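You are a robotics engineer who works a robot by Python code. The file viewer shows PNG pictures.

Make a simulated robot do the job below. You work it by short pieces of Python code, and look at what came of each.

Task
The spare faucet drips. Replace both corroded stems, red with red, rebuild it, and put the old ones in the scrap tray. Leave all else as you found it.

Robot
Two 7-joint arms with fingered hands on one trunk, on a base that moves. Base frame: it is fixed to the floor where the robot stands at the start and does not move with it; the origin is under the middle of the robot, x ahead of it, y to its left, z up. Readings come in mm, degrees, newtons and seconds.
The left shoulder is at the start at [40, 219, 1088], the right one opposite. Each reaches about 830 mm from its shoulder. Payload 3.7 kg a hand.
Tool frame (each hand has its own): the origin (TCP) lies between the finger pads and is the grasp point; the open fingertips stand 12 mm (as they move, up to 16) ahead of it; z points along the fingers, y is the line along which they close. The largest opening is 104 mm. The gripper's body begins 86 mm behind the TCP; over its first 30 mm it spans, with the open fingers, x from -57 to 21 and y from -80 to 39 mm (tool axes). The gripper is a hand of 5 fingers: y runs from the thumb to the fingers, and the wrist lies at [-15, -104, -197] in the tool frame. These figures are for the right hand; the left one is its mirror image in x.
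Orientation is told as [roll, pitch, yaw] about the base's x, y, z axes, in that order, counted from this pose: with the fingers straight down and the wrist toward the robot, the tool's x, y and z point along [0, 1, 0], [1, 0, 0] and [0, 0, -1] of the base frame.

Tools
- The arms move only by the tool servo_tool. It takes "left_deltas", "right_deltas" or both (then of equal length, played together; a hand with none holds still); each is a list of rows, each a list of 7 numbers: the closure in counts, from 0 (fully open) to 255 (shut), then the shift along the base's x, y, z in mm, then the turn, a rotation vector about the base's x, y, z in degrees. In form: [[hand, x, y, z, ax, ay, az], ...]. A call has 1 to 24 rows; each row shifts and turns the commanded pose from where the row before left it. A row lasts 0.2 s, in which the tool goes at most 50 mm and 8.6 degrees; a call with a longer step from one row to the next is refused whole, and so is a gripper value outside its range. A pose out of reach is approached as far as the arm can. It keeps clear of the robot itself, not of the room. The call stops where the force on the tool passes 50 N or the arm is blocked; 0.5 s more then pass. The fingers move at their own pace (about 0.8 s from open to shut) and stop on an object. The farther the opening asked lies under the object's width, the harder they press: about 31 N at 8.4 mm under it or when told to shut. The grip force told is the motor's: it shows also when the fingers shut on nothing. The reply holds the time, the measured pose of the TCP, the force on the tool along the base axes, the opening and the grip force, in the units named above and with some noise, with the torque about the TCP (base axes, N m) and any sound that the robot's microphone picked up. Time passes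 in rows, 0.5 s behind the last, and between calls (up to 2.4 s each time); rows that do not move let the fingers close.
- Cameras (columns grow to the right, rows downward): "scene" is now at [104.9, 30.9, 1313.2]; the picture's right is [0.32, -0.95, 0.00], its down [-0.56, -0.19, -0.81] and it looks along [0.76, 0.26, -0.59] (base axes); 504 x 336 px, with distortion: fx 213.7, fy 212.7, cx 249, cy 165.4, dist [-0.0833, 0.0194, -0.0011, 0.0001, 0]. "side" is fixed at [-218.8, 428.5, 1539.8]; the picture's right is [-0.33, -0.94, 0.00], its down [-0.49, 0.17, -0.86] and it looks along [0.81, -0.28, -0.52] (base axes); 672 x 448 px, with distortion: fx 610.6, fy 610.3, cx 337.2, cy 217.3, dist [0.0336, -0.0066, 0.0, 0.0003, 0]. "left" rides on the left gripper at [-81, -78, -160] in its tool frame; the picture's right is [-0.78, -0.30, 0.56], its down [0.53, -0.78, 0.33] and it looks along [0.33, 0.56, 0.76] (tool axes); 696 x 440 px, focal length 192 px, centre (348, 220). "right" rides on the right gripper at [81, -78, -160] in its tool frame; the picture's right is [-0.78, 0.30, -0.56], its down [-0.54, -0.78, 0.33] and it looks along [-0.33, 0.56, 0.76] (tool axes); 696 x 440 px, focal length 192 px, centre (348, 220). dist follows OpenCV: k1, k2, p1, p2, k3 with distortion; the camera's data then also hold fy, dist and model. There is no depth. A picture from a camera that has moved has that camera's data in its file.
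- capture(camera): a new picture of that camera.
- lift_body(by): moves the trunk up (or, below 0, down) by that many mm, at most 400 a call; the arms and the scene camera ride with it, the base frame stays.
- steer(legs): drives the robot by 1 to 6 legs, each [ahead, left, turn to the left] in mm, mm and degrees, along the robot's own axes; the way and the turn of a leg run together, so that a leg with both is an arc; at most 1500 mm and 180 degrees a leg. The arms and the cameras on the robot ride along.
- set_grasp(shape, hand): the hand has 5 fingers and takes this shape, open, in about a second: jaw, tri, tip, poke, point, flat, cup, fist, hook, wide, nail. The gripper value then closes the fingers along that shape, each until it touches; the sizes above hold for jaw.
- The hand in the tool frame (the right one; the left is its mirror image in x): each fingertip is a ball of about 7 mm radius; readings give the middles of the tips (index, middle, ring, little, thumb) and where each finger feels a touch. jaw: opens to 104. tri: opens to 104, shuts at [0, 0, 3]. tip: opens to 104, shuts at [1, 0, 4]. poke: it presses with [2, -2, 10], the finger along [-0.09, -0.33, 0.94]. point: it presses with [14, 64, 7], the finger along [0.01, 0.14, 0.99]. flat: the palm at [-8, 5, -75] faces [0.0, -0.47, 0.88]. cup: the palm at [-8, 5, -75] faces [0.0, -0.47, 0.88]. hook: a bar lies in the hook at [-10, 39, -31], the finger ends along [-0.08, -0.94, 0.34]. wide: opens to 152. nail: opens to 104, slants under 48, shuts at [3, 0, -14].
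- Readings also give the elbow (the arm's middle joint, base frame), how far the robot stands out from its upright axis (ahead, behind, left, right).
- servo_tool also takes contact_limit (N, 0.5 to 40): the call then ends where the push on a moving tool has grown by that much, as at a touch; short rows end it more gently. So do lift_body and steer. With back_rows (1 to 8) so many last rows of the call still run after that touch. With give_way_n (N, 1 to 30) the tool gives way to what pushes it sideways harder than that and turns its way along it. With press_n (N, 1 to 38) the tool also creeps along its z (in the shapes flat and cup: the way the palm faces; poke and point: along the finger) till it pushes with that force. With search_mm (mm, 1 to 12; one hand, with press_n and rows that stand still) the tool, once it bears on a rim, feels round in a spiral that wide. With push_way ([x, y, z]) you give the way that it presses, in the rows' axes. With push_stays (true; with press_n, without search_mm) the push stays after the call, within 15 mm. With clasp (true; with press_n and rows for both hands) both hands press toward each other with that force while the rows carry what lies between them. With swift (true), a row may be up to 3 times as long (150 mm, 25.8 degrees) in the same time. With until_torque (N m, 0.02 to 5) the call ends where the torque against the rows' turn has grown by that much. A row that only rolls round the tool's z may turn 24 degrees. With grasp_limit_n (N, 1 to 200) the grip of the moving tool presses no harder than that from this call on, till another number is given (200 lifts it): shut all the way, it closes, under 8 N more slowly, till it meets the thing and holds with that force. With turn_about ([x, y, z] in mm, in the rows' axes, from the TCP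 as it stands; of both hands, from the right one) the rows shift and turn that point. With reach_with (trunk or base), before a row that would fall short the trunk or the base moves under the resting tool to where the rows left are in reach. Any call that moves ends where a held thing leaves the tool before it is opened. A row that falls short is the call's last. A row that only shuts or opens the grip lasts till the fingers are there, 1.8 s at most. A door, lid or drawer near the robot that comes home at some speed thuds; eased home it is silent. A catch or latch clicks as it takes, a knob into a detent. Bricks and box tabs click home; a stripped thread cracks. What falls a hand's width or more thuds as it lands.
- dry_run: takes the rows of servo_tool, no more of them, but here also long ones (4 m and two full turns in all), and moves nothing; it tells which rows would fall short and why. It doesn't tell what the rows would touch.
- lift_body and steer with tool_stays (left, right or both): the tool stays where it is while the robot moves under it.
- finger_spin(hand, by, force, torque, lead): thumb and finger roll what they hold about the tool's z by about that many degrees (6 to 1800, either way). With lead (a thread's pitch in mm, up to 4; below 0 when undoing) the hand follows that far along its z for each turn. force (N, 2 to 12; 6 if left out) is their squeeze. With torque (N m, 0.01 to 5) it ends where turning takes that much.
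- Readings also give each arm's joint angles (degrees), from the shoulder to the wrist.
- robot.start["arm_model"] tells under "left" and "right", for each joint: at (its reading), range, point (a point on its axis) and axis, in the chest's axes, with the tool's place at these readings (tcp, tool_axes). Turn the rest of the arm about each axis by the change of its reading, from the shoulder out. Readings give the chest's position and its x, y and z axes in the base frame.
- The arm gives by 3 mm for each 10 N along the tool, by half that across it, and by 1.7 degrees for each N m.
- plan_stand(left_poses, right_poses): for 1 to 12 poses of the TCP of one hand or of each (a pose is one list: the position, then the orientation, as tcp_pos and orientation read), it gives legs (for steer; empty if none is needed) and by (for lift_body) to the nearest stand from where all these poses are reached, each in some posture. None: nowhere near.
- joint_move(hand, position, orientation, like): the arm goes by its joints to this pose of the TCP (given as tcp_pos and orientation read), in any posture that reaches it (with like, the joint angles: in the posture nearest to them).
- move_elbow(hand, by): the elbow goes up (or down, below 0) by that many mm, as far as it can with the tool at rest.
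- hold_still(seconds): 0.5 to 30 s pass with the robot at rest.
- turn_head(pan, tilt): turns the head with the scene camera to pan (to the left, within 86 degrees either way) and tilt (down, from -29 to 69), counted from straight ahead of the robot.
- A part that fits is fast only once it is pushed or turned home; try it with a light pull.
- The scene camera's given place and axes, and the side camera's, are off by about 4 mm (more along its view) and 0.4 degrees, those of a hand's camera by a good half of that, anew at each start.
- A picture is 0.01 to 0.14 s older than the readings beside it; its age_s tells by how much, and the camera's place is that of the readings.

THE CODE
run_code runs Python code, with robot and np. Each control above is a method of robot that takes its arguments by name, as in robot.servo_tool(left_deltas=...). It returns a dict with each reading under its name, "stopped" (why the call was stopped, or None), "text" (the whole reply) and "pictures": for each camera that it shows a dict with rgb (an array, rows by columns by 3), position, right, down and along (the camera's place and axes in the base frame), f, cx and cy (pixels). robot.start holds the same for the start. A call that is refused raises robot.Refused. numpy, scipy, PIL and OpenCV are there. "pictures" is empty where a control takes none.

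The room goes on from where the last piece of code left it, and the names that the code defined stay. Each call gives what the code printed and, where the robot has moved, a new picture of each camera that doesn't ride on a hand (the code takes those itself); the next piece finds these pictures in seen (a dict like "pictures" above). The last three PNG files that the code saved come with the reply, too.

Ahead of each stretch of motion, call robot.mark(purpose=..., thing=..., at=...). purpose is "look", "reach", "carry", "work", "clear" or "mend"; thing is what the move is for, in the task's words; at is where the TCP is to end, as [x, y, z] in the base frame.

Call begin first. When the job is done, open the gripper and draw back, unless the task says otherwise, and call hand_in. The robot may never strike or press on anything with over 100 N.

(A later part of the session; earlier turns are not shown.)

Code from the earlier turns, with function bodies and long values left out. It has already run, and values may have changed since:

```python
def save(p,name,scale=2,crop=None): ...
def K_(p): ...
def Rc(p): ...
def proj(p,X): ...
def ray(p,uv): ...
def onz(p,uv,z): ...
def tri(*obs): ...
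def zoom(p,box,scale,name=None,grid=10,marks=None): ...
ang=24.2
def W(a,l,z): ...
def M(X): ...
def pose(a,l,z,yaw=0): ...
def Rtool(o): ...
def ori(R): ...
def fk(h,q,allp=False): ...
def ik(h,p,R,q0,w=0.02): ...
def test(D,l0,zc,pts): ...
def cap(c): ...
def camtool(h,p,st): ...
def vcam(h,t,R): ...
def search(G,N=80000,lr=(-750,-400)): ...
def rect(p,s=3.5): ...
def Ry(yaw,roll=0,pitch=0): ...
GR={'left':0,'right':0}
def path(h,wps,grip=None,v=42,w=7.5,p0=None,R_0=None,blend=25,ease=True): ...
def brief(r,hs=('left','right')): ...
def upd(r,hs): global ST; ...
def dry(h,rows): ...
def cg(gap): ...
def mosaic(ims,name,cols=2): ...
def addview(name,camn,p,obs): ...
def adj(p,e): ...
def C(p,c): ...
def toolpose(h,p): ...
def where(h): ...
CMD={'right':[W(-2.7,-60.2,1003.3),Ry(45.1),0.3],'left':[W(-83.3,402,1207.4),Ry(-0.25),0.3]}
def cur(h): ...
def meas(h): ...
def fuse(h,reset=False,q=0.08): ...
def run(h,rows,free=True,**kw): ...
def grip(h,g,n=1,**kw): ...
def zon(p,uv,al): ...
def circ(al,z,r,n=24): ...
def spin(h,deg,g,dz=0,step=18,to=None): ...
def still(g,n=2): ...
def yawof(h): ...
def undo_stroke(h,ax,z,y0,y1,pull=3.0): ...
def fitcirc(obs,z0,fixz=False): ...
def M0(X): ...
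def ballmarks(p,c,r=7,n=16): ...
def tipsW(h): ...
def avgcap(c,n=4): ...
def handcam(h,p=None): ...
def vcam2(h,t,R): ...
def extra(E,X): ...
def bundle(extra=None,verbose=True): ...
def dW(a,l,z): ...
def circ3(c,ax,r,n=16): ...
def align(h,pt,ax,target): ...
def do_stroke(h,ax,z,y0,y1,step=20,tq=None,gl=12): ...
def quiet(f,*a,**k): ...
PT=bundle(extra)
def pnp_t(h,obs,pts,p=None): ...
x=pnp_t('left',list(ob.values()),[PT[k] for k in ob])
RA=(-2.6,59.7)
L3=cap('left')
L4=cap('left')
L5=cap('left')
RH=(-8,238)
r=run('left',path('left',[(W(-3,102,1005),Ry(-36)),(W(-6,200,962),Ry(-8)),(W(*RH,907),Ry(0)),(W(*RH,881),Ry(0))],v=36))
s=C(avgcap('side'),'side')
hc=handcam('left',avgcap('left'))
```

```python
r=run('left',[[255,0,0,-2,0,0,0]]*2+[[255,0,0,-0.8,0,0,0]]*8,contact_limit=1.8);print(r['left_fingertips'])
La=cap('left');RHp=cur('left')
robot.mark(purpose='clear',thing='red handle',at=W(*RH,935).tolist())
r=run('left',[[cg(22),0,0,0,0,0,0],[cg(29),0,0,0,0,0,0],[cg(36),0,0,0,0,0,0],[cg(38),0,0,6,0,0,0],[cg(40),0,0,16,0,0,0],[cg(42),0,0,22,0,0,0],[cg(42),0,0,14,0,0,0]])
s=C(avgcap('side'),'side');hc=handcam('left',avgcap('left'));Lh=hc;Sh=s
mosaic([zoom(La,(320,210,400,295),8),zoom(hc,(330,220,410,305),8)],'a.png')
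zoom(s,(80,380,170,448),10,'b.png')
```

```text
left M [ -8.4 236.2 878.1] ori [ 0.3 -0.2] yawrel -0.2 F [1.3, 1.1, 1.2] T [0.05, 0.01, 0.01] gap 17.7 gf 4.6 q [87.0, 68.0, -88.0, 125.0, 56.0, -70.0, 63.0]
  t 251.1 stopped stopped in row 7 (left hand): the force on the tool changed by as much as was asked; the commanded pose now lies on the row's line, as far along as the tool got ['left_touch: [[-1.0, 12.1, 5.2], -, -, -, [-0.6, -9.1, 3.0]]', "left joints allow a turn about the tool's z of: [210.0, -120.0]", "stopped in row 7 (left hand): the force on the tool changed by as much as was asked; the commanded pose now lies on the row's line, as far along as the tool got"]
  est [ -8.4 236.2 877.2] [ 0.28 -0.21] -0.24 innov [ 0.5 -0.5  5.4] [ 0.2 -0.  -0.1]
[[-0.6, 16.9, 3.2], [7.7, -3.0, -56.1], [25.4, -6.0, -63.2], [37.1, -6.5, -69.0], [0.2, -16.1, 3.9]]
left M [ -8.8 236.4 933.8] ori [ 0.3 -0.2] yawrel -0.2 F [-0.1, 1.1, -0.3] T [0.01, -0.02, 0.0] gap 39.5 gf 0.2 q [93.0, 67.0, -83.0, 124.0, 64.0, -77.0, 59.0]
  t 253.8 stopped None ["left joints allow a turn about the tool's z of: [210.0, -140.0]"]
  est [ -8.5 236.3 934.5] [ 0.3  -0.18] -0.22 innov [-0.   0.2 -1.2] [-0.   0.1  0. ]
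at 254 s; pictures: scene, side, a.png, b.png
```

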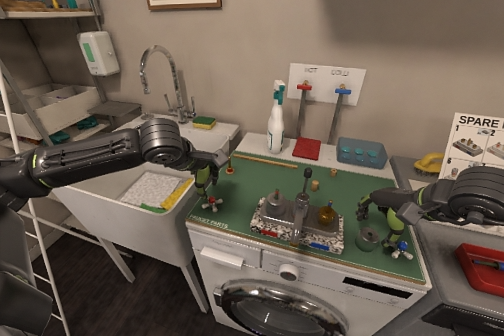

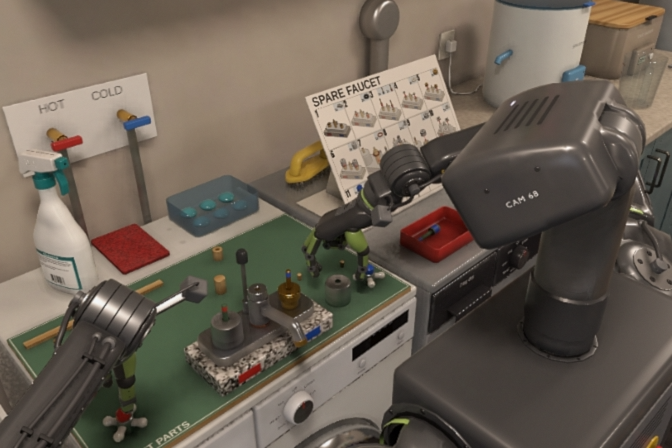

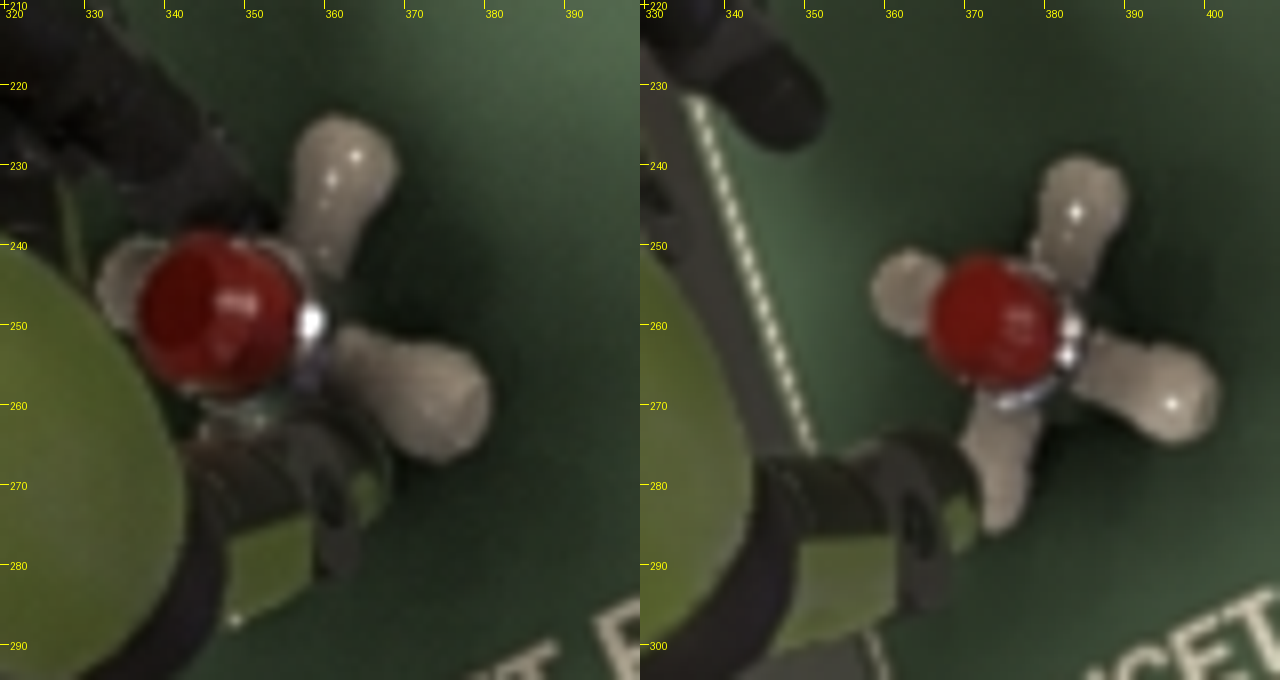

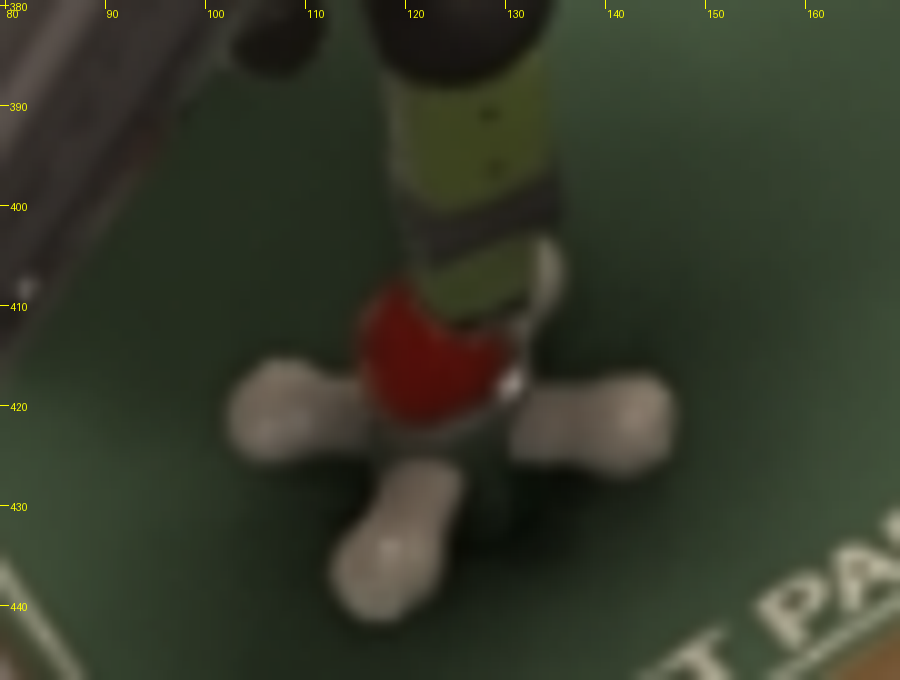

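```python
robot.mark(purpose='reach',thing='red bell',at=W(*RA,931.5).tolist())
r=upd(robot.set_grasp(shape='tri',hand='left'),['left']);GR['left']=0
r=run('left',path('left',[(W(-6,190,988),Ry(-3)),(W(-3,100,1002),Ry(-10)),(W(*RA,988),Ry(-10)),(W(*RA,960),Ry(-10))],grip=cg(64),v=36));print(r['left_fingertips'])
s=C(avgcap('side'),'side');hc=handcam('left',avgcap('left'))
mk=np.vstack([circ(RA,976,4,8),circ(RA,910,22.5),PT['nut'][None],PT['knob'][None]])
zoom(hc,(320,170,440,300),8,'a.png',marks=mk)
zoom(s,(185,270,265,360),10,'b.png',marks=mk)
```

```text
left M [ -8.8 236.6 933.5] ori [ 0.3 -0.2] yawrel -0.2 F [-0.1, 0.1, 0.5] T [0.03, 0.01, -0.01] gap 94.5 gf 0.1 q [93.0, 67.0, -83.0, 124.0, 64.0, -77.0, 59.0]
  t 254.7 stopped None []
left M [ -3.3  57.8 962.3] ori [-0.1  0.4] yawrel -9.6 F [-1.1, 0.7, 0.4] T [0.02, 0.0, 0.03] gap 64.4 gf 0.0 q [98.0, 37.0, -84.0, 117.0, 66.0, -85.0, 71.0]
  t 257.0 stopped None ["left joints allow a turn about the tool's z of: [210.0, -140.0]"]
  est [ -2.7  59.5 961. ] [-0.04  0.15] -9.85 innov [-0.2 -0.6  2.4] [-0.2  0.3  0.4]
[[-8.3, 39.1, 3.8], [9.1, 39.3, 3.7], [24.7, -6.9, -54.9], [36.1, -7.3, -61.8], [0.2, -39.8, 1.7]]
at 257 s; pictures: scene, side, a.png, b.png
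```

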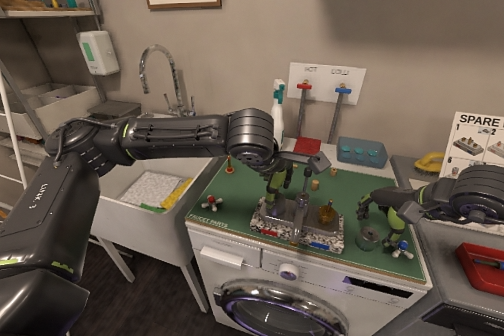

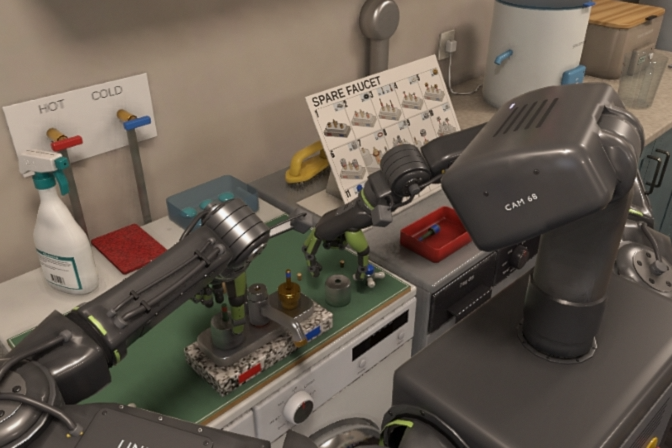

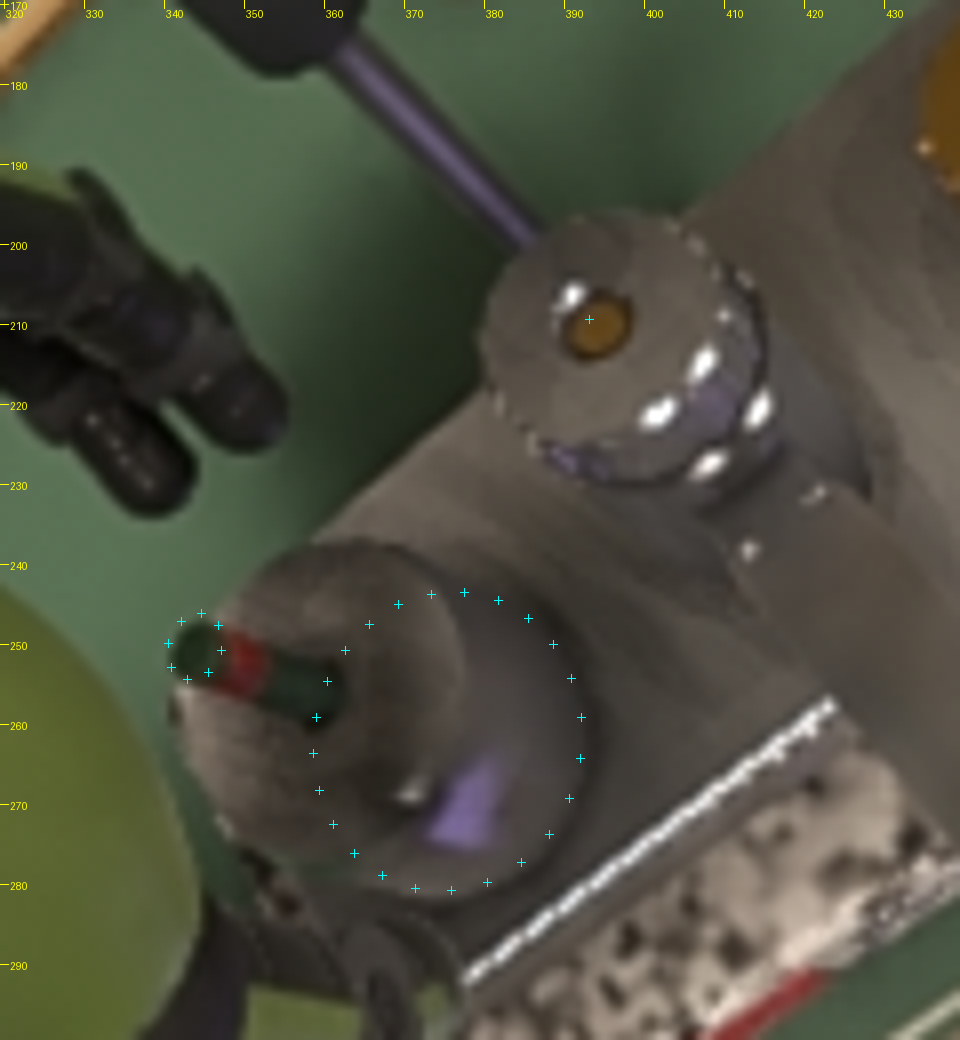

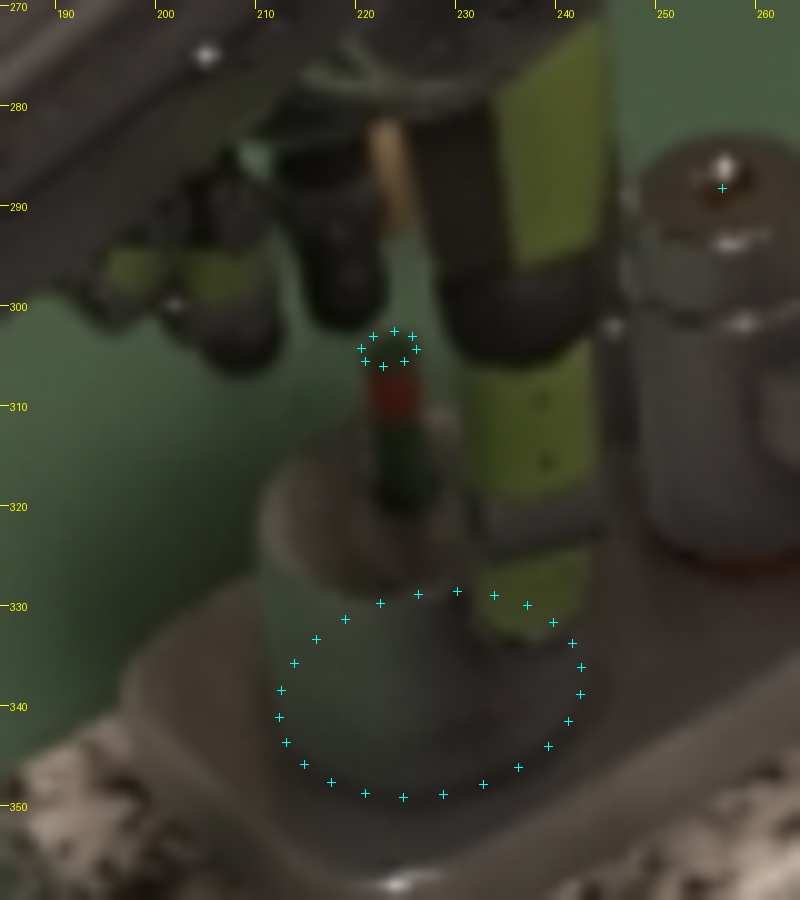

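```python
x=pnp_t('left',[(394.2,210),(344.5,250.8)],[PT['nut'],W(*RA,976)]);CMD['left'][0]+=x*0.7
r=run('left',path('left',[(W(*RA,932),Ry(-10))],v=16,grip=cg(58)))
r=grip('left',255,n=2,grasp_limit_n=12)
RB=(-2,166)
robot.mark(purpose='carry',thing='red bell',at=W(*RB,883).tolist())
r=run('left',[[255,0,0,d,0,0,0] for d in (1.5,3,5,5)],free=False,contact_limit=6)
if not r['stopped']:
    t,R=cur('left');m=M0(t);p1=W(m[0],m[1],1010)
    rows=path('left',[(p1,None)],v=22,ease=False)+path('left',[(W(-2,85,1016),None),(W(-2,140,992),Ry(-10)),(W(*RB,937),Ry(-10)),(W(*RB,890),Ry(-10))],p0=p1,R_0=R,v=36)
    r=run('left',rows)
    r=run('left',[[255,0,0,-1.2,0,0,0]]*12,contact_limit=2.5)
s=C(avgcap('side'),'side');hc=handcam('left',avgcap('left'))
mk=np.vstack([circ(RA,976,4,8),circ(RA,940.5,17.6),circ(RA,925,17.6)])
zoom(hc,(320,70,520,300),5,'a.png',marks=mk)
zoom(s,(120,280,260,420),7,'b.png',marks=mk)
```

```text
shift [0.75 0.27 0.36] res [-0.2 -0.1  0.1  0. ]
left M [ -1.4  59.9 931.2] ori [0.1 0. ] yawrel -10.0 F [0.1, 0.5, -0.8] T [-0.02, -0.01, 0.01] gap 58.1 gf 0.1 q [95.0, 38.0, -86.0, 119.0, 61.0, -82.0, 72.0]
  t 258.1 stopped None ["left joints allow a turn about the tool's z of: [210.0, -140.0]"]
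  est [ -2.3  59.8 931.7] [ 0.05 -0.01] -10.03 innov [ 0.9  0.4 -0.9] [ 0.1  0.  -0.1]
left M [ -1.5  59.9 931.3] ori [0.1 0. ] yawrel -10.0 F [-0.2, -0.6, 0.4] T [-0.02, -0.01, -0.03] gap 37.6 gf 12.0 q [95.0, 38.0, -86.0, 119.0, 61.0, -82.0, 72.0]
  t 259.6 stopped None ['left_mean force: [0.22, 0.13, 0.05]', 'left_touch: [[-7.9, 22.1, 4.3], [7.5, 20.5, 2.9], -, -, [-1.8, -23.2, 3.1]]', 'right_mean force: [-0.08, 0.2, 0.18]', "left joints allow a turn about the tool's z of: [210.0, -140.0]"]
  cmd [ -2.3  59.8 931.7] meas [ -1.8  60.  931.2]
left M [ -1.9  58.9 944.6] ori [0.1 0. ] yawrel -10.0 F [-0.1, -0.3, -0.6] T [0.02, 0.04, -0.02] gap 37.0 gf 12.1 q [96.0, 38.0, -85.0, 118.0, 63.0, -84.0, 71.0]
  t 261.6 stopped None ['left_touch: [[-7.8, 20.3, 3.7], [7.5, 19.5, 4.3], -, -, [-0.4, -23.8, 3.3]]', "left joints allow a turn about the tool's z of: [210.0, -140.0]"]
  cmd [ -2.3  59.8 946.2] meas [ -1.5  60.2 944.4]
left M [ -2.3 165.9 890.6] ori [0.1 0. ] yawrel -10.0 F [-0.2, -0.3, 0.1] T [-0.04, -0.02, 0.01] gap 37.3 gf 12.1 q [88.0, 58.0, -86.0, 123.0, 58.0, -72.0, 60.0]
  t 264.6 stopped None ['left_touch: [[-8.4, 20.5, 3.9], [7.0, 19.6, 4.0], -, -, [-1.4, -22.3, 3.1]]', "left joints allow a turn about the tool's z of: [210.0, -120.0]"]
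  est [ -2.1 166.4 889.9] [ 0.05 -0.01] -10.02 innov [-0.3  1.2 -0.2] [ 0.2  0.  -0.1]
left M [ -1.7 165.9 882.8] ori [ 0.1 -0.1] yawrel -10.0 F [-0.1, 0.1, 2.4] T [0.02, -0.02, -0.06] gap 37.2 gf 12.4 q [87.0, 58.0, -86.0, 123.0, 57.0, -71.0, 60.0]
  t 266.8 stopped stopped in row 8 (left hand): the force on the tool changed by as much as was asked; the commanded pose now lies on the row's line, as far along as the tool got ['left_touch: [[-7.7, 21.5, 4.1], [7.4, 19.8, 4.1], -, -, [-1.2, -22.7, 3.0]]', "left joints allow a turn about the tool's z of: [210.0, -120.0]", "stopped in row 8 (left hand): the force on the tool changed by as much as was asked; the commanded pose now lies on the row's line, as far along as the tool got"]
  est [ -1.2 166.4 882.4] [ 0.12 -0.15] -10.04 innov [ 0.9 -0.   6.8] [ 0.1 -0.1 -0. ]
at 267 s; pictures: scene, side, a.png, b.png
```

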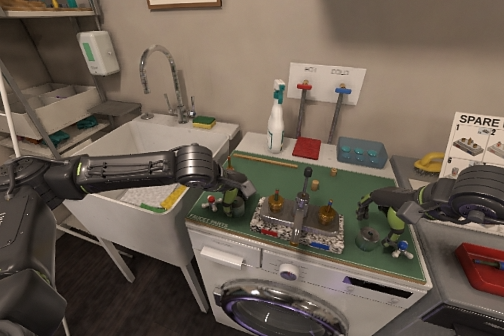

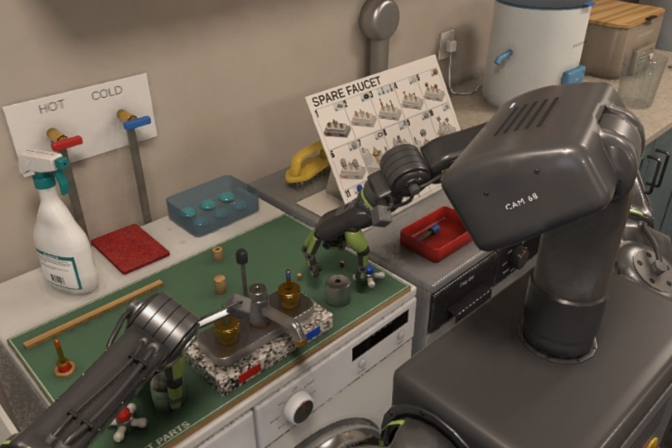

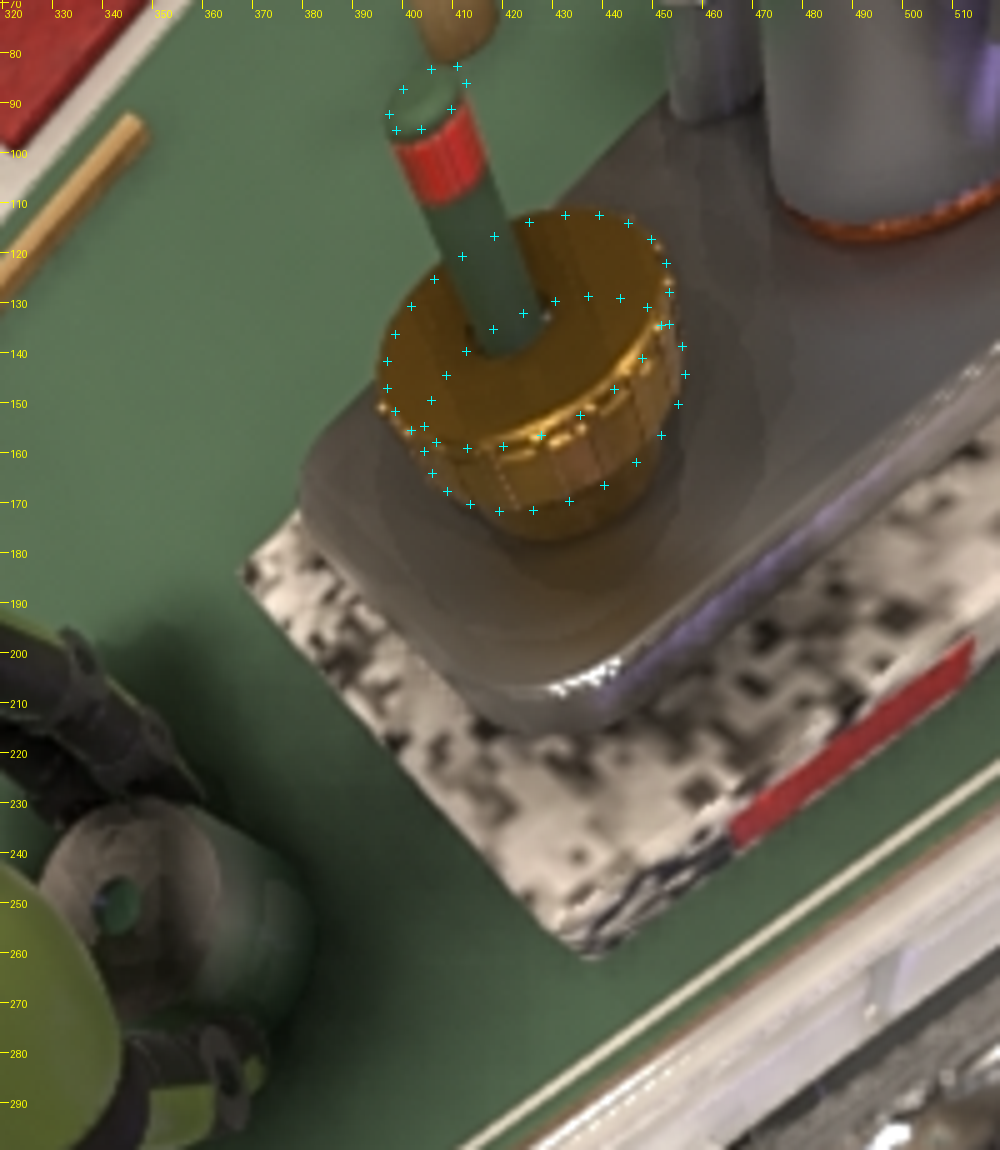

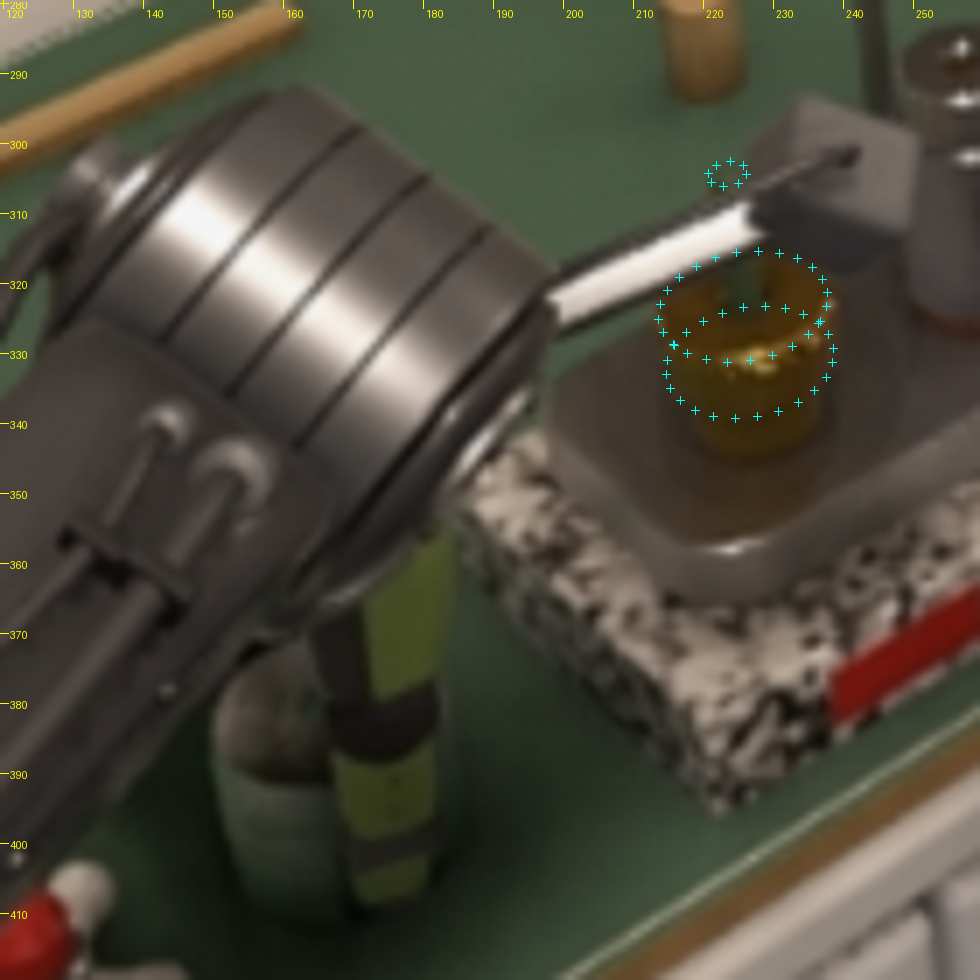

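```python
RBp=cur('left')
robot.mark(purpose='clear',thing='red bell',at=W(*RB,930).tolist())
r=run('left',[[cg(48),0,0,0,0,0,0],[cg(57),0,0,0,0,0,0],[cg(58),0,0,8,0,0,0],[cg(58),0,0,20,0,0,0],[cg(58),0,0,24,0,0,0]])
Lb=handcam('left',avgcap('left'));Sb=C(avgcap('side'),'side')
robot.mark(purpose='reach',thing='red packing nut',at=W(*RA,936).tolist())
rows=path('left',[(W(-2,130,975),Ry(-20)),(W(-2,75,990),Ry(-38)),(W(*RA,980),Ry(-43)),(W(*RA,936),Ry(-43))],grip=lambda f:cg(56-14*f),v=30)
dry('left',rows+spin('left',103,255))
r=run('left',rows)
r=grip('left',255,n=2,grasp_limit_n=20);print(r['left_fingertips'])
hc=handcam('left',avgcap('left'));zoom(hc,(320,210,400,295),11,'a.png',marks=mk)
```

```text
left M [ -2.8 166.7 936. ] ori [0.1 0. ] yawrel -10.1 F [0.6, -0.1, 0.3] T [-0.01, 0.0, 0.0] gap 57.3 gf 0.1 q [92.0, 58.0, -82.0, 123.0, 65.0, -77.0, 57.0]
  t 269.1 stopped None ["left joints allow a turn about the tool's z of: [210.0, -140.0]"]
  est [ -2.  166.8 935.4] [ 0.13 -0.08] -10.12 innov [-1.6  0.8  1.9] [-0.   0.1 -0.1]
every row is in reach
left fingertips at the last pose, as now bent (base frame): [[502.0, 386.0, 931.0], [484.0, 388.0, 931.0], [463.0, 347.0, 990.0], [451.0, 347.0, 997.0], [485.0, 314.0, 932.0]]
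left M [ -2.9  58.5 935.8] ori [-0.2  0.2] yawrel -43.0 F [0.4, 1.0, -0.3] T [-0.04, -0.01, -0.01] gap 41.5 gf 0.0 q [90.0, 44.0, -80.0, 114.0, 77.0, -66.0, 29.0]
  t 271.0 stopped None ["left joints allow a turn about the tool's z of: [180.0, -170.0]"]
  est [ -2.6  59.4 936. ] [-0.07  0.03] -43.02 innov [ 0.1 -0.7 -0.1] [-0.1  0.1 -0.1]
left M [ -3.1  58.7 935.7] ori [-0.2  0.2] yawrel -43.0 F [-1.7, -0.6, -0.1] T [0.03, -0.01, -0.02] gap 28.0 gf 20.3 q [90.0, 44.0, -80.0, 114.0, 77.0, -66.0, 29.0]
  t 272.3 stopped None ['left_mean force: [-0.06, -0.1, 0.04]', 'left_touch: [[-6.9, 16.1, 3.4], [6.6, 16.7, 4.2], -, -, [0.4, -18.3, 3.5]]', 'right_mean force: [0.28, 0.05, 0.04]', "left joints allow a turn about the tool's z of: [180.0, -170.0]"]
  cmd [ -2.6  59.4 936. ] meas [ -2.7  59.2 935.8]
[[-8.8, 17.9, 4.0], [10.4, 20.4, 5.4], [25.5, -6.5, -59.7], [36.3, -7.3, -65.1], [0.5, -23.4, 2.9]]
at 272 s; pictures: scene, side, a.png
```

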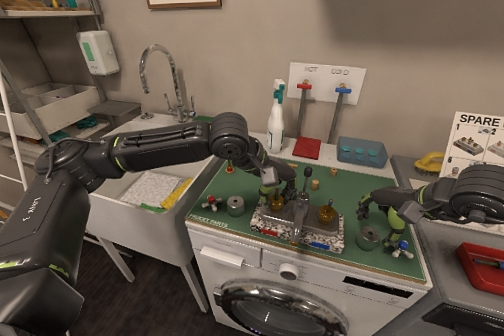

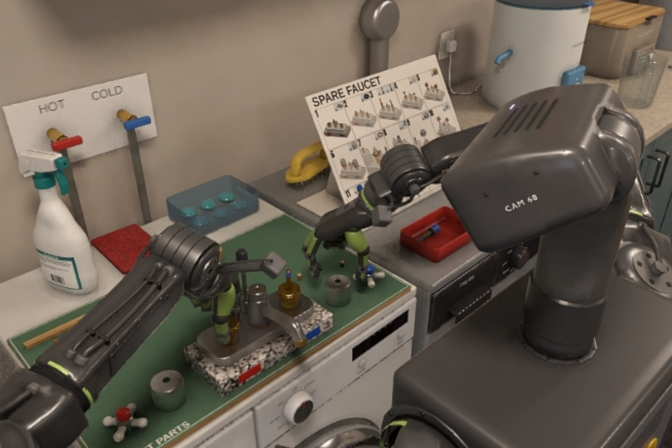

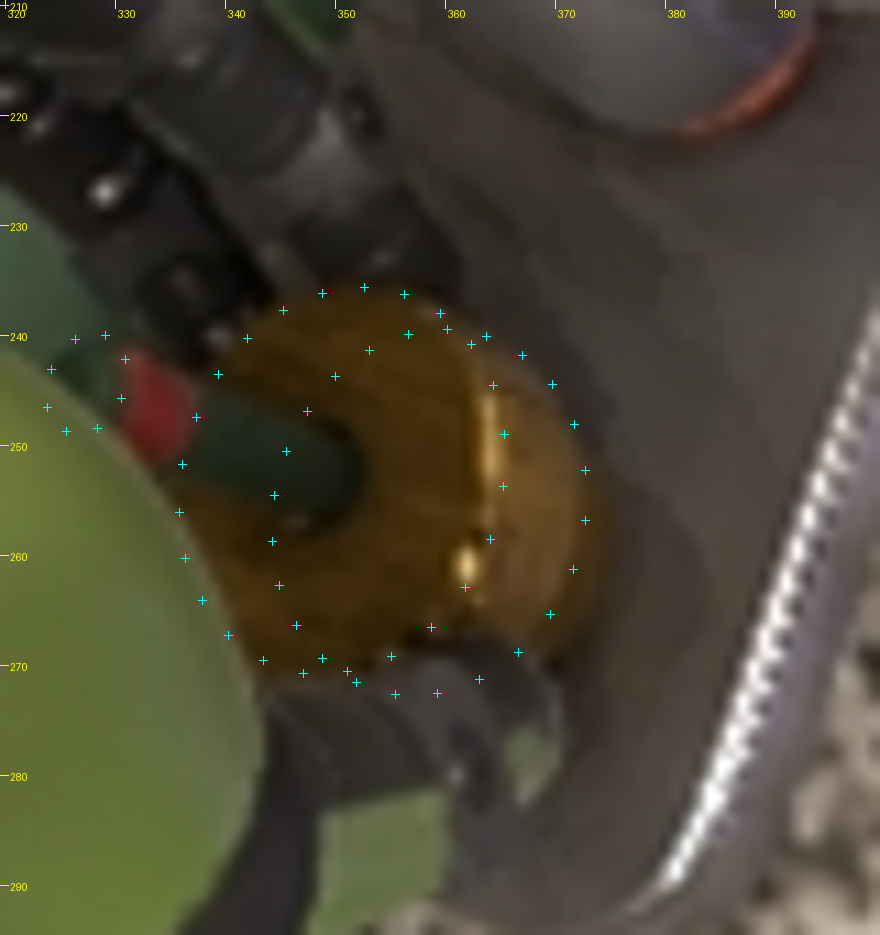

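```python
robot.mark(purpose='work',thing='red packing nut',at=W(*RA,941).tolist())
tq=[]
for k in range(7):
    r=quiet(run,'left',[[255,0,0,0,0,0,2.0]],free=False);tq.append(r['left_torque'][2]);print(round(r['left_orientation'][2]-ang,1),r['left_torque'],r['stopped'],[l for l in r['text'].split('\n') if 'sound' in l or 'heard' in l])
    if k>=3 and abs(tq[-1])<0.07 and abs(tq[-2])<0.07: break
```

```text
-40.9 [0.0, 0.0, -0.06] None []
-39.0 [-0.01, 0.04, -0.03] None []
-36.9 [0.0, 0.0, -0.03] None []
-35.0 [-0.02, -0.04, -0.07] None []
-33.1 [0.0, -0.07, -0.04] None []
-31.0 [-0.01, -0.05, -0.04] None []
at 276 s; pictures: scene, side
```

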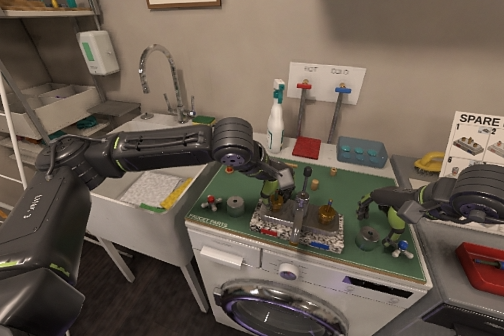

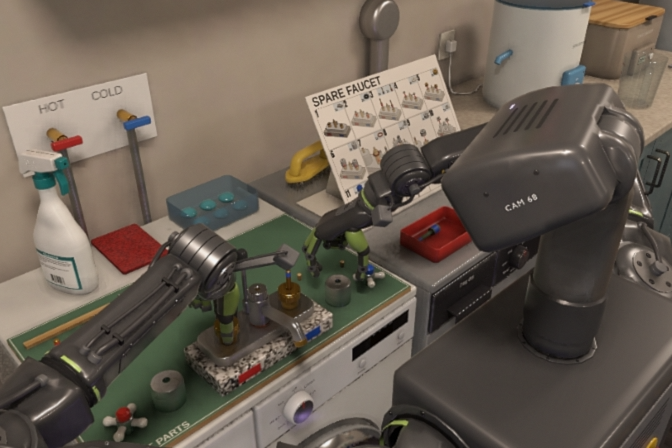

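```python
r=run('left',spin('left',60-yawof('left'),255,dz=0.25,step=18),free=False,grasp_limit_n=14)
NR=103;z=936.3
for k in range(9):
    r=quiet(do_stroke,'left',(-2.6,59.7),z,-45,60,gl=14);NR+=105;z+=0.29
    print(NR,M(r['left_tcp_pos']),r['left_force'],r['left_torque'],r['left_finger_gap'],r['left_orientation'],r['stopped'],r['left_grasp_force'])
    if r['stopped'] or abs(r['left_torque'][2])>0.15: break
hc=handcam('left',avgcap('left'));zoom(hc,(320,210,400,295),11,'a.png',marks=mk)
```

```text
left M [ -2.7  59.4 936.8] ori [-0.5 -0.2] yawrel 60.1 F [2.9, 0.7, 1.5] T [0.01, -0.02, -0.03] gap 26.5 gf 13.6 q [109.0, 15.0, -103.0, 100.0, 84.0, -108.0, 140.0]
  t 277.8 stopped None ['left_touch: [[-6.9, 15.6, 4.4], [6.0, 15.1, 3.9], -, -, [-1.1, -16.8, 2.9]]', "left joints allow a turn about the tool's z of: [280.0, -70.0]"]
  cmd [ -2.6  59.4 936.2] meas [ -2.7  60.8 936.6]
208 [ -3.5  58.3 934.9] [3.2, 2.1, -0.3] [0.0, 0.03, -0.04] 27.0 [-0.2, -0.3, 84.5] None 14.2
313 [ -3.1  58.3 934.7] [0.6, 1.4, 0.0] [0.0, -0.02, 0.01] 27.8 [-0.4, 0.1, 84.6] None 13.5
418 [ -2.2  59.4 935.1] [1.0, 1.8, 0.4] [0.0, -0.05, -0.03] 26.8 [-0.4, -0.3, 84.7] None 14.4
523 [ -1.9  59.1 935.3] [1.4, 0.6, -0.3] [-0.01, 0.01, -0.04] 28.0 [-0.4, -0.1, 84.3] None 9.8
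628 [ -1.8  59.  935.6] [2.9, 1.7, -1.1] [0.06, -0.01, 0.0] 27.9 [-0.3, -0.2, 84.7] None 14.0
733 [ -3.   59.1 935.2] [-1.0, 1.3, 1.3] [0.03, 0.0, -0.03] 28.2 [-0.2, -0.1, 84.1] None 14.1
838 [ -3.1  58.9 935.4] [3.8, 2.2, 1.2] [0.03, 0.0, -0.05] 28.6 [-0.5, -0.3, 84.6] None 13.8
943 [ -4.4  58.9 934.9] [1.3, 2.4, -0.1] [0.0, -0.01, -0.06] 29.3 [-0.1, 0.0, 84.8] None 14.4
1048 [ -3.   60.  935.2] [-1.0, 1.5, -0.6] [-0.02, 0.01, -0.03] 29.2 [-0.1, -0.1, 84.3] None 14.0
at 325 s; pictures: scene, side, a.png
```

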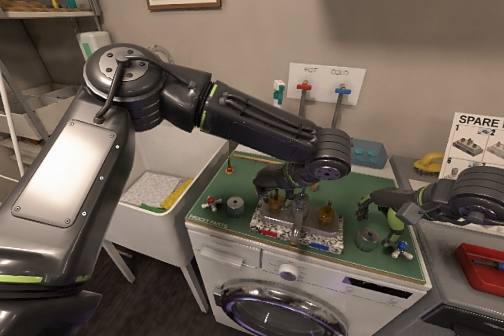

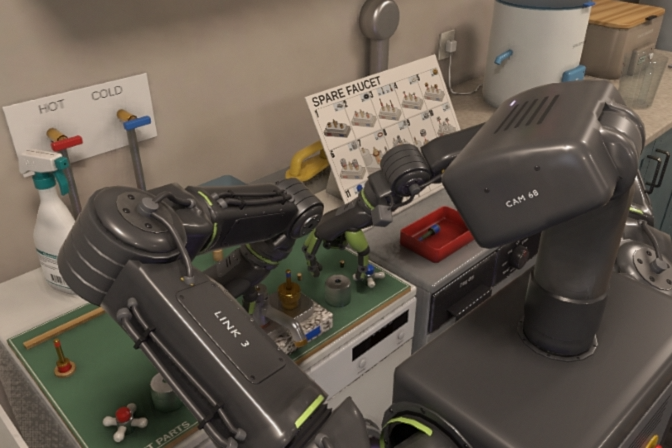

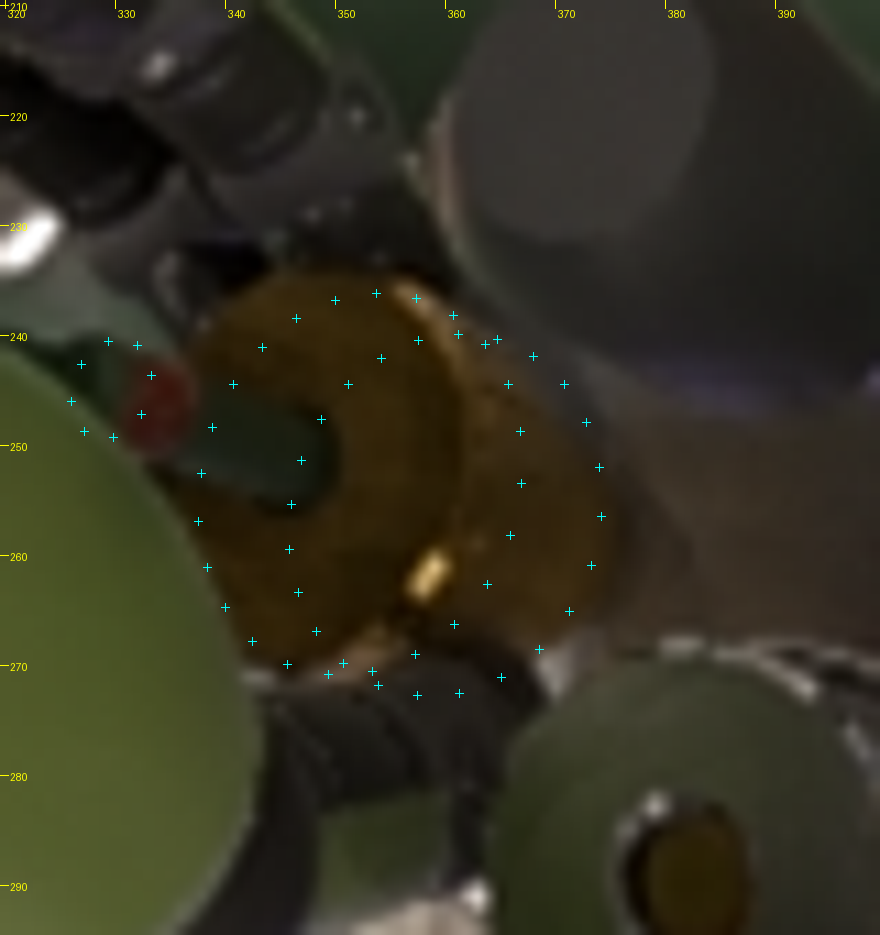

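```python
fuse('left',True)
t,R=cur('left');g=cg(40);d=W(*RA,940.5)-t
r=run('left',[[g,0,0,0,0,0,0]]+spin('left',-45-yawof('left'),g,to=d,step=22),free=False);fuse('left',True)
r=run('left',still(255)+spin('left',85,255,dz=3.0,step=16)+still(255),free=False,grasp_limit_n=10)
hc=handcam('left',avgcap('left'));zoom(hc,(320,210,400,295),11,'a.png',marks=mk)
```

```text
est [ -2.9  60.2 935.4] [-0.04 -0.09] 60.09 innov [-0.3  0.5 -3.5] [0.1 0.  0.1]
left M [ -3.2  57.1 941.7] ori [-0.3 -0.2] yawrel -44.9 F [0.5, 0.3, 0.2] T [-0.05, 0.0, 0.0] gap 39.5 gf 0.1 q [117.0, 42.0, -113.0, 113.0, 89.0, -44.0, 29.0]
  t 327.4 stopped None ["left joints allow a turn about the tool's z of: [180.0, -170.0]"]
  cmd [ -2.6  59.7 940.5] meas [ -3.2  58.3 941.6]
  est [ -3.2  58.3 941.6] [-0.21 -0.28] -44.92 innov [-0.6 -1.4  1.1] [-0.2 -0.1  0.1]
left M [ -3.5  59.6 942.7] ori [-0.5 -0.2] yawrel 40.2 F [3.2, 2.3, -1.4] T [0.02, -0.02, -0.04] gap 27.4 gf 10.3 q [123.0, 16.0, -116.0, 108.0, 85.0, -88.0, 127.0]
  t 330.4 stopped None ['left_mean force: [2.98, 2.03, -0.7]', 'left_touch: [[-6.8, 14.5, 4.1], [6.2, 15.6, 3.6], -, -, [2.0, -17.8, 2.9]]', 'right_mean force: [-0.18, 0.11, -0.16]', "left joints allow a turn about the tool's z of: [260.0, -90.0]"]
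  cmd [ -3.2  58.3 944.6] meas [ -3.   59.6 942.9]
at 330 s; pictures: scene, side, a.png
```

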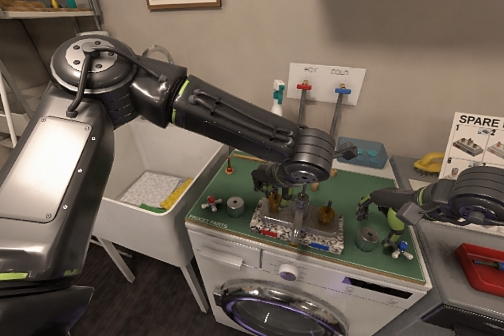

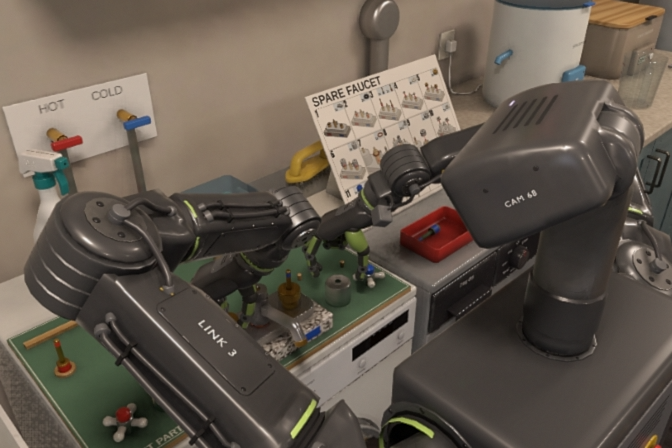

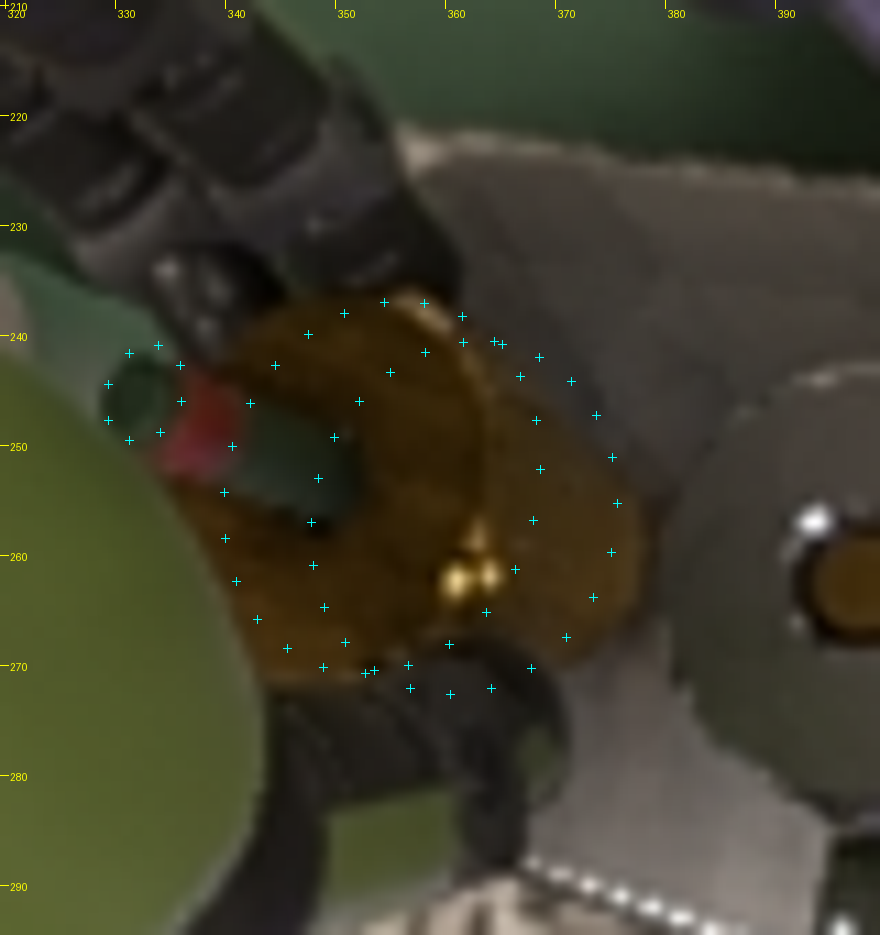

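```python
r=run('left',[[255,*dW(0.9,0.4,0.8),0,0,0],[255,0,0,1,0,0,0],[255,0,0,1.5,0,0,0],[255,0,0,2,0,0,0],[255,0,0,3,0,0,0],[255,0,0,4,0,0,0]],free=False,contact_limit=4.5)
hc=handcam('left',avgcap('left'));zoom(hc,(320,210,400,295),11,'a.png',marks=mk)
```

```text
left M [ -1.5  58.3 954.8] ori [-0.4  0.2] yawrel 40.0 F [0.7, 0.0, -0.4] T [0.03, -0.02, 0.01] gap 26.5 gf 9.8 q [124.0, 17.0, -115.0, 107.0, 86.0, -89.0, 125.0]
  t 332.0 stopped None ['left_touch: [[-7.8, 15.2, 4.4], [7.9, 16.5, 4.3], -, -, [2.2, -19.2, 2.8]]', "left joints allow a turn about the tool's z of: [260.0, -90.0]"]
  cmd [ -2.3  58.7 956.9] meas [ -1.7  59.1 955. ]
at 332 s; pictures: scene, side, a.png
```

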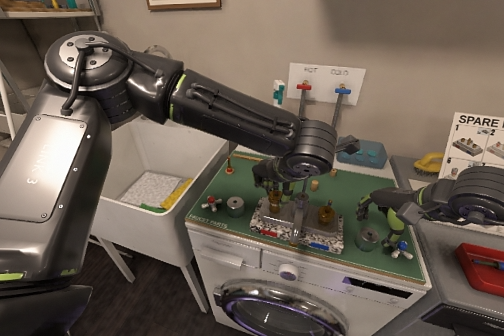

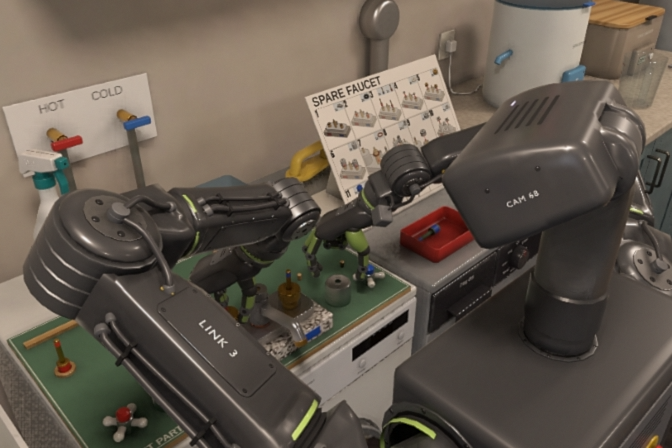

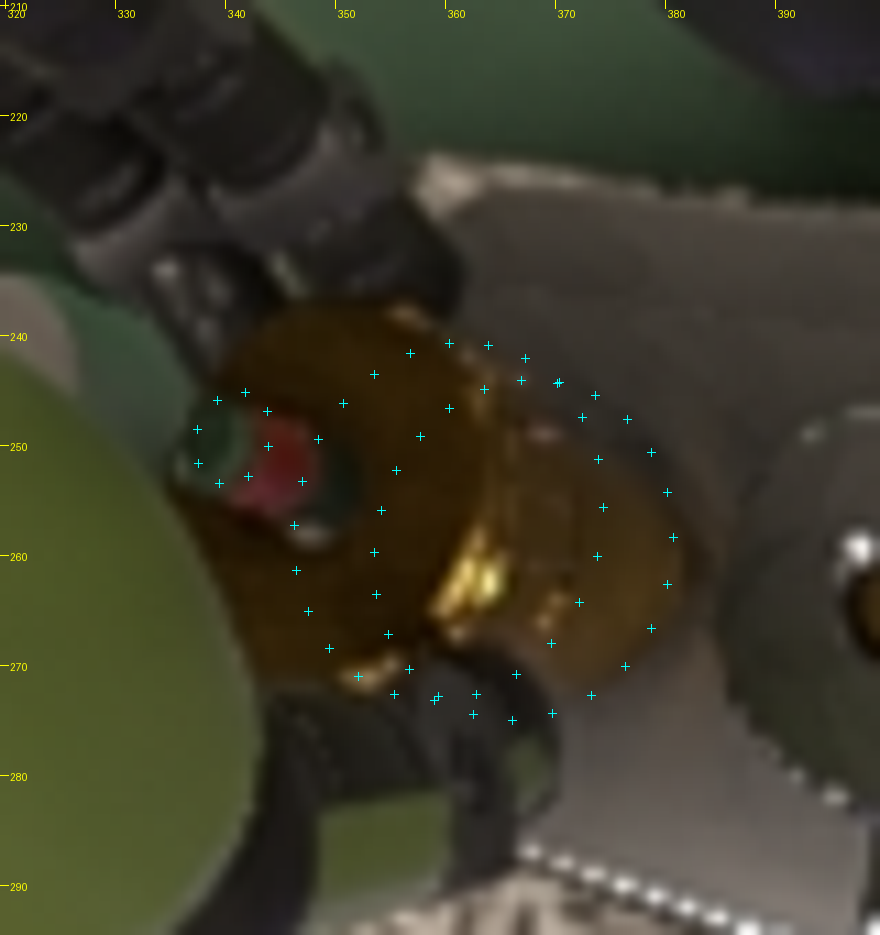

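```python
fuse('left',True)
RN=(70,197)
robot.mark(purpose='carry',thing='red packing nut',at=W(*RN,875).tolist())
t,R=cur('left');m=M0(t);p1=W(m[0],m[1],996)
rows=path('left',[(p1,None)],v=15,ease=False)+path('left',[(W(12,100,998),Ry(22)),(W(58,178,955),Ry(-12)),(W(*RN,908),Ry(-22)),(W(*RN,881),Ry(-22))],p0=p1,R_0=R,v=36)
r=run('left',rows)
r=run('left',[[255,0,0,-1,0,0,0]]*11,contact_limit=2.2);RNp=cur('left')
robot.mark(purpose='clear',thing='red packing nut',at=W(*RN,910).tolist())
r=run('left',[[cg(33),0,0,0,0,0,0],[cg(40),0,0,0,0,0,0],[cg(42),0,0,6,0,0,0],[cg(42),0,0,14,0,0,0],[cg(42),0,0,14,0,0,0]])
Ln=handcam('left',avgcap('left'));Sn=C(avgcap('side'),'side')
save(Ln,'l.png',2)
mk=np.vstack([circ(RA,976,4,8),circ(RA,937.5,12.8)])
u,v=proj(Ln,W(*RA,945))[0].astype(int)
zoom(Ln,(u-50,max(v-60,0),u+50,v+50),9,'a.png',marks=mk)
zoom(Sn,(190,285,270,365),11,'b.png',marks=mk)
```

```text
est [ -1.7  59.1 955. ] [-0.31  0.19] 39.94 innov [ 0.6  0.4 -1.9] [-0.5  0.1 -0.1]
left M [ 71.3 196.  882.2] ori [-0.1  0. ] yawrel -21.9 F [0.2, 0.9, -0.2] T [0.0, 0.02, -0.01] gap 26.5 gf 9.7 q [111.0, 53.0, -119.0, 103.0, 78.0, -43.0, 36.0]
  t 336.0 stopped None ['left_touch: [[-6.9, 14.3, 3.7], [8.0, 15.8, 4.1], -, -, [2.1, -19.0, 2.9]]', "left joints allow a turn about the tool's z of: [160.0, -170.0]"]
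  est [ 70.8 196.7 881.6] [-0.02  0.  ] -21.97 innov [ 1.6 -0.5  1.1] [-0.   0.   0.1]
left M [ 71.6 195.6 874.3] ori [0.  0.1] yawrel -22.0 F [0.1, -0.7, 0.3] T [-0.02, 0.05, -0.03] gap 26.4 gf 10.3 q [110.0, 53.0, -119.0, 103.0, 77.0, -43.0, 36.0]
  t 338.4 stopped stopped in row 9 (left hand): the force on the tool changed by as much as was asked; the commanded pose now lies on the row's line, as far along as the tool got ['left_touch: [[-7.0, 15.3, 4.2], [7.6, 15.8, 4.2], -, -, [0.0, -19.1, 4.1]]', "left joints allow a turn about the tool's z of: [160.0, -170.0]", "stopped in row 9 (left hand): the force on the tool changed by as much as was asked; the commanded pose now lies on the row's line, as far along as the tool got"]
  est [ 71.1 196.9 874. ] [0.   0.09] -21.99 innov [0.3 0.1 3.5] [ 0.   0.1 -0. ]
left M [ 69.3 195.9 907.5] ori [0.  0.1] yawrel -21.9 F [0.3, -0.1, 0.3] T [0.0, 0.03, 0.0] gap 41.3 gf 0.0 q [113.0, 54.0, -116.0, 103.0, 82.0, -47.0, 33.0]
  t 340.4 stopped None ["left joints allow a turn about the tool's z of: [130.0, -170.0]"]
  est [ 70.1 196.8 908. ] [0.01 0.09] -21.96 innov [-1.9 -0.1 -0. ] [0.  0.  0.1]
at 340 s; pictures: scene, side, l.png, a.png, b.png
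```

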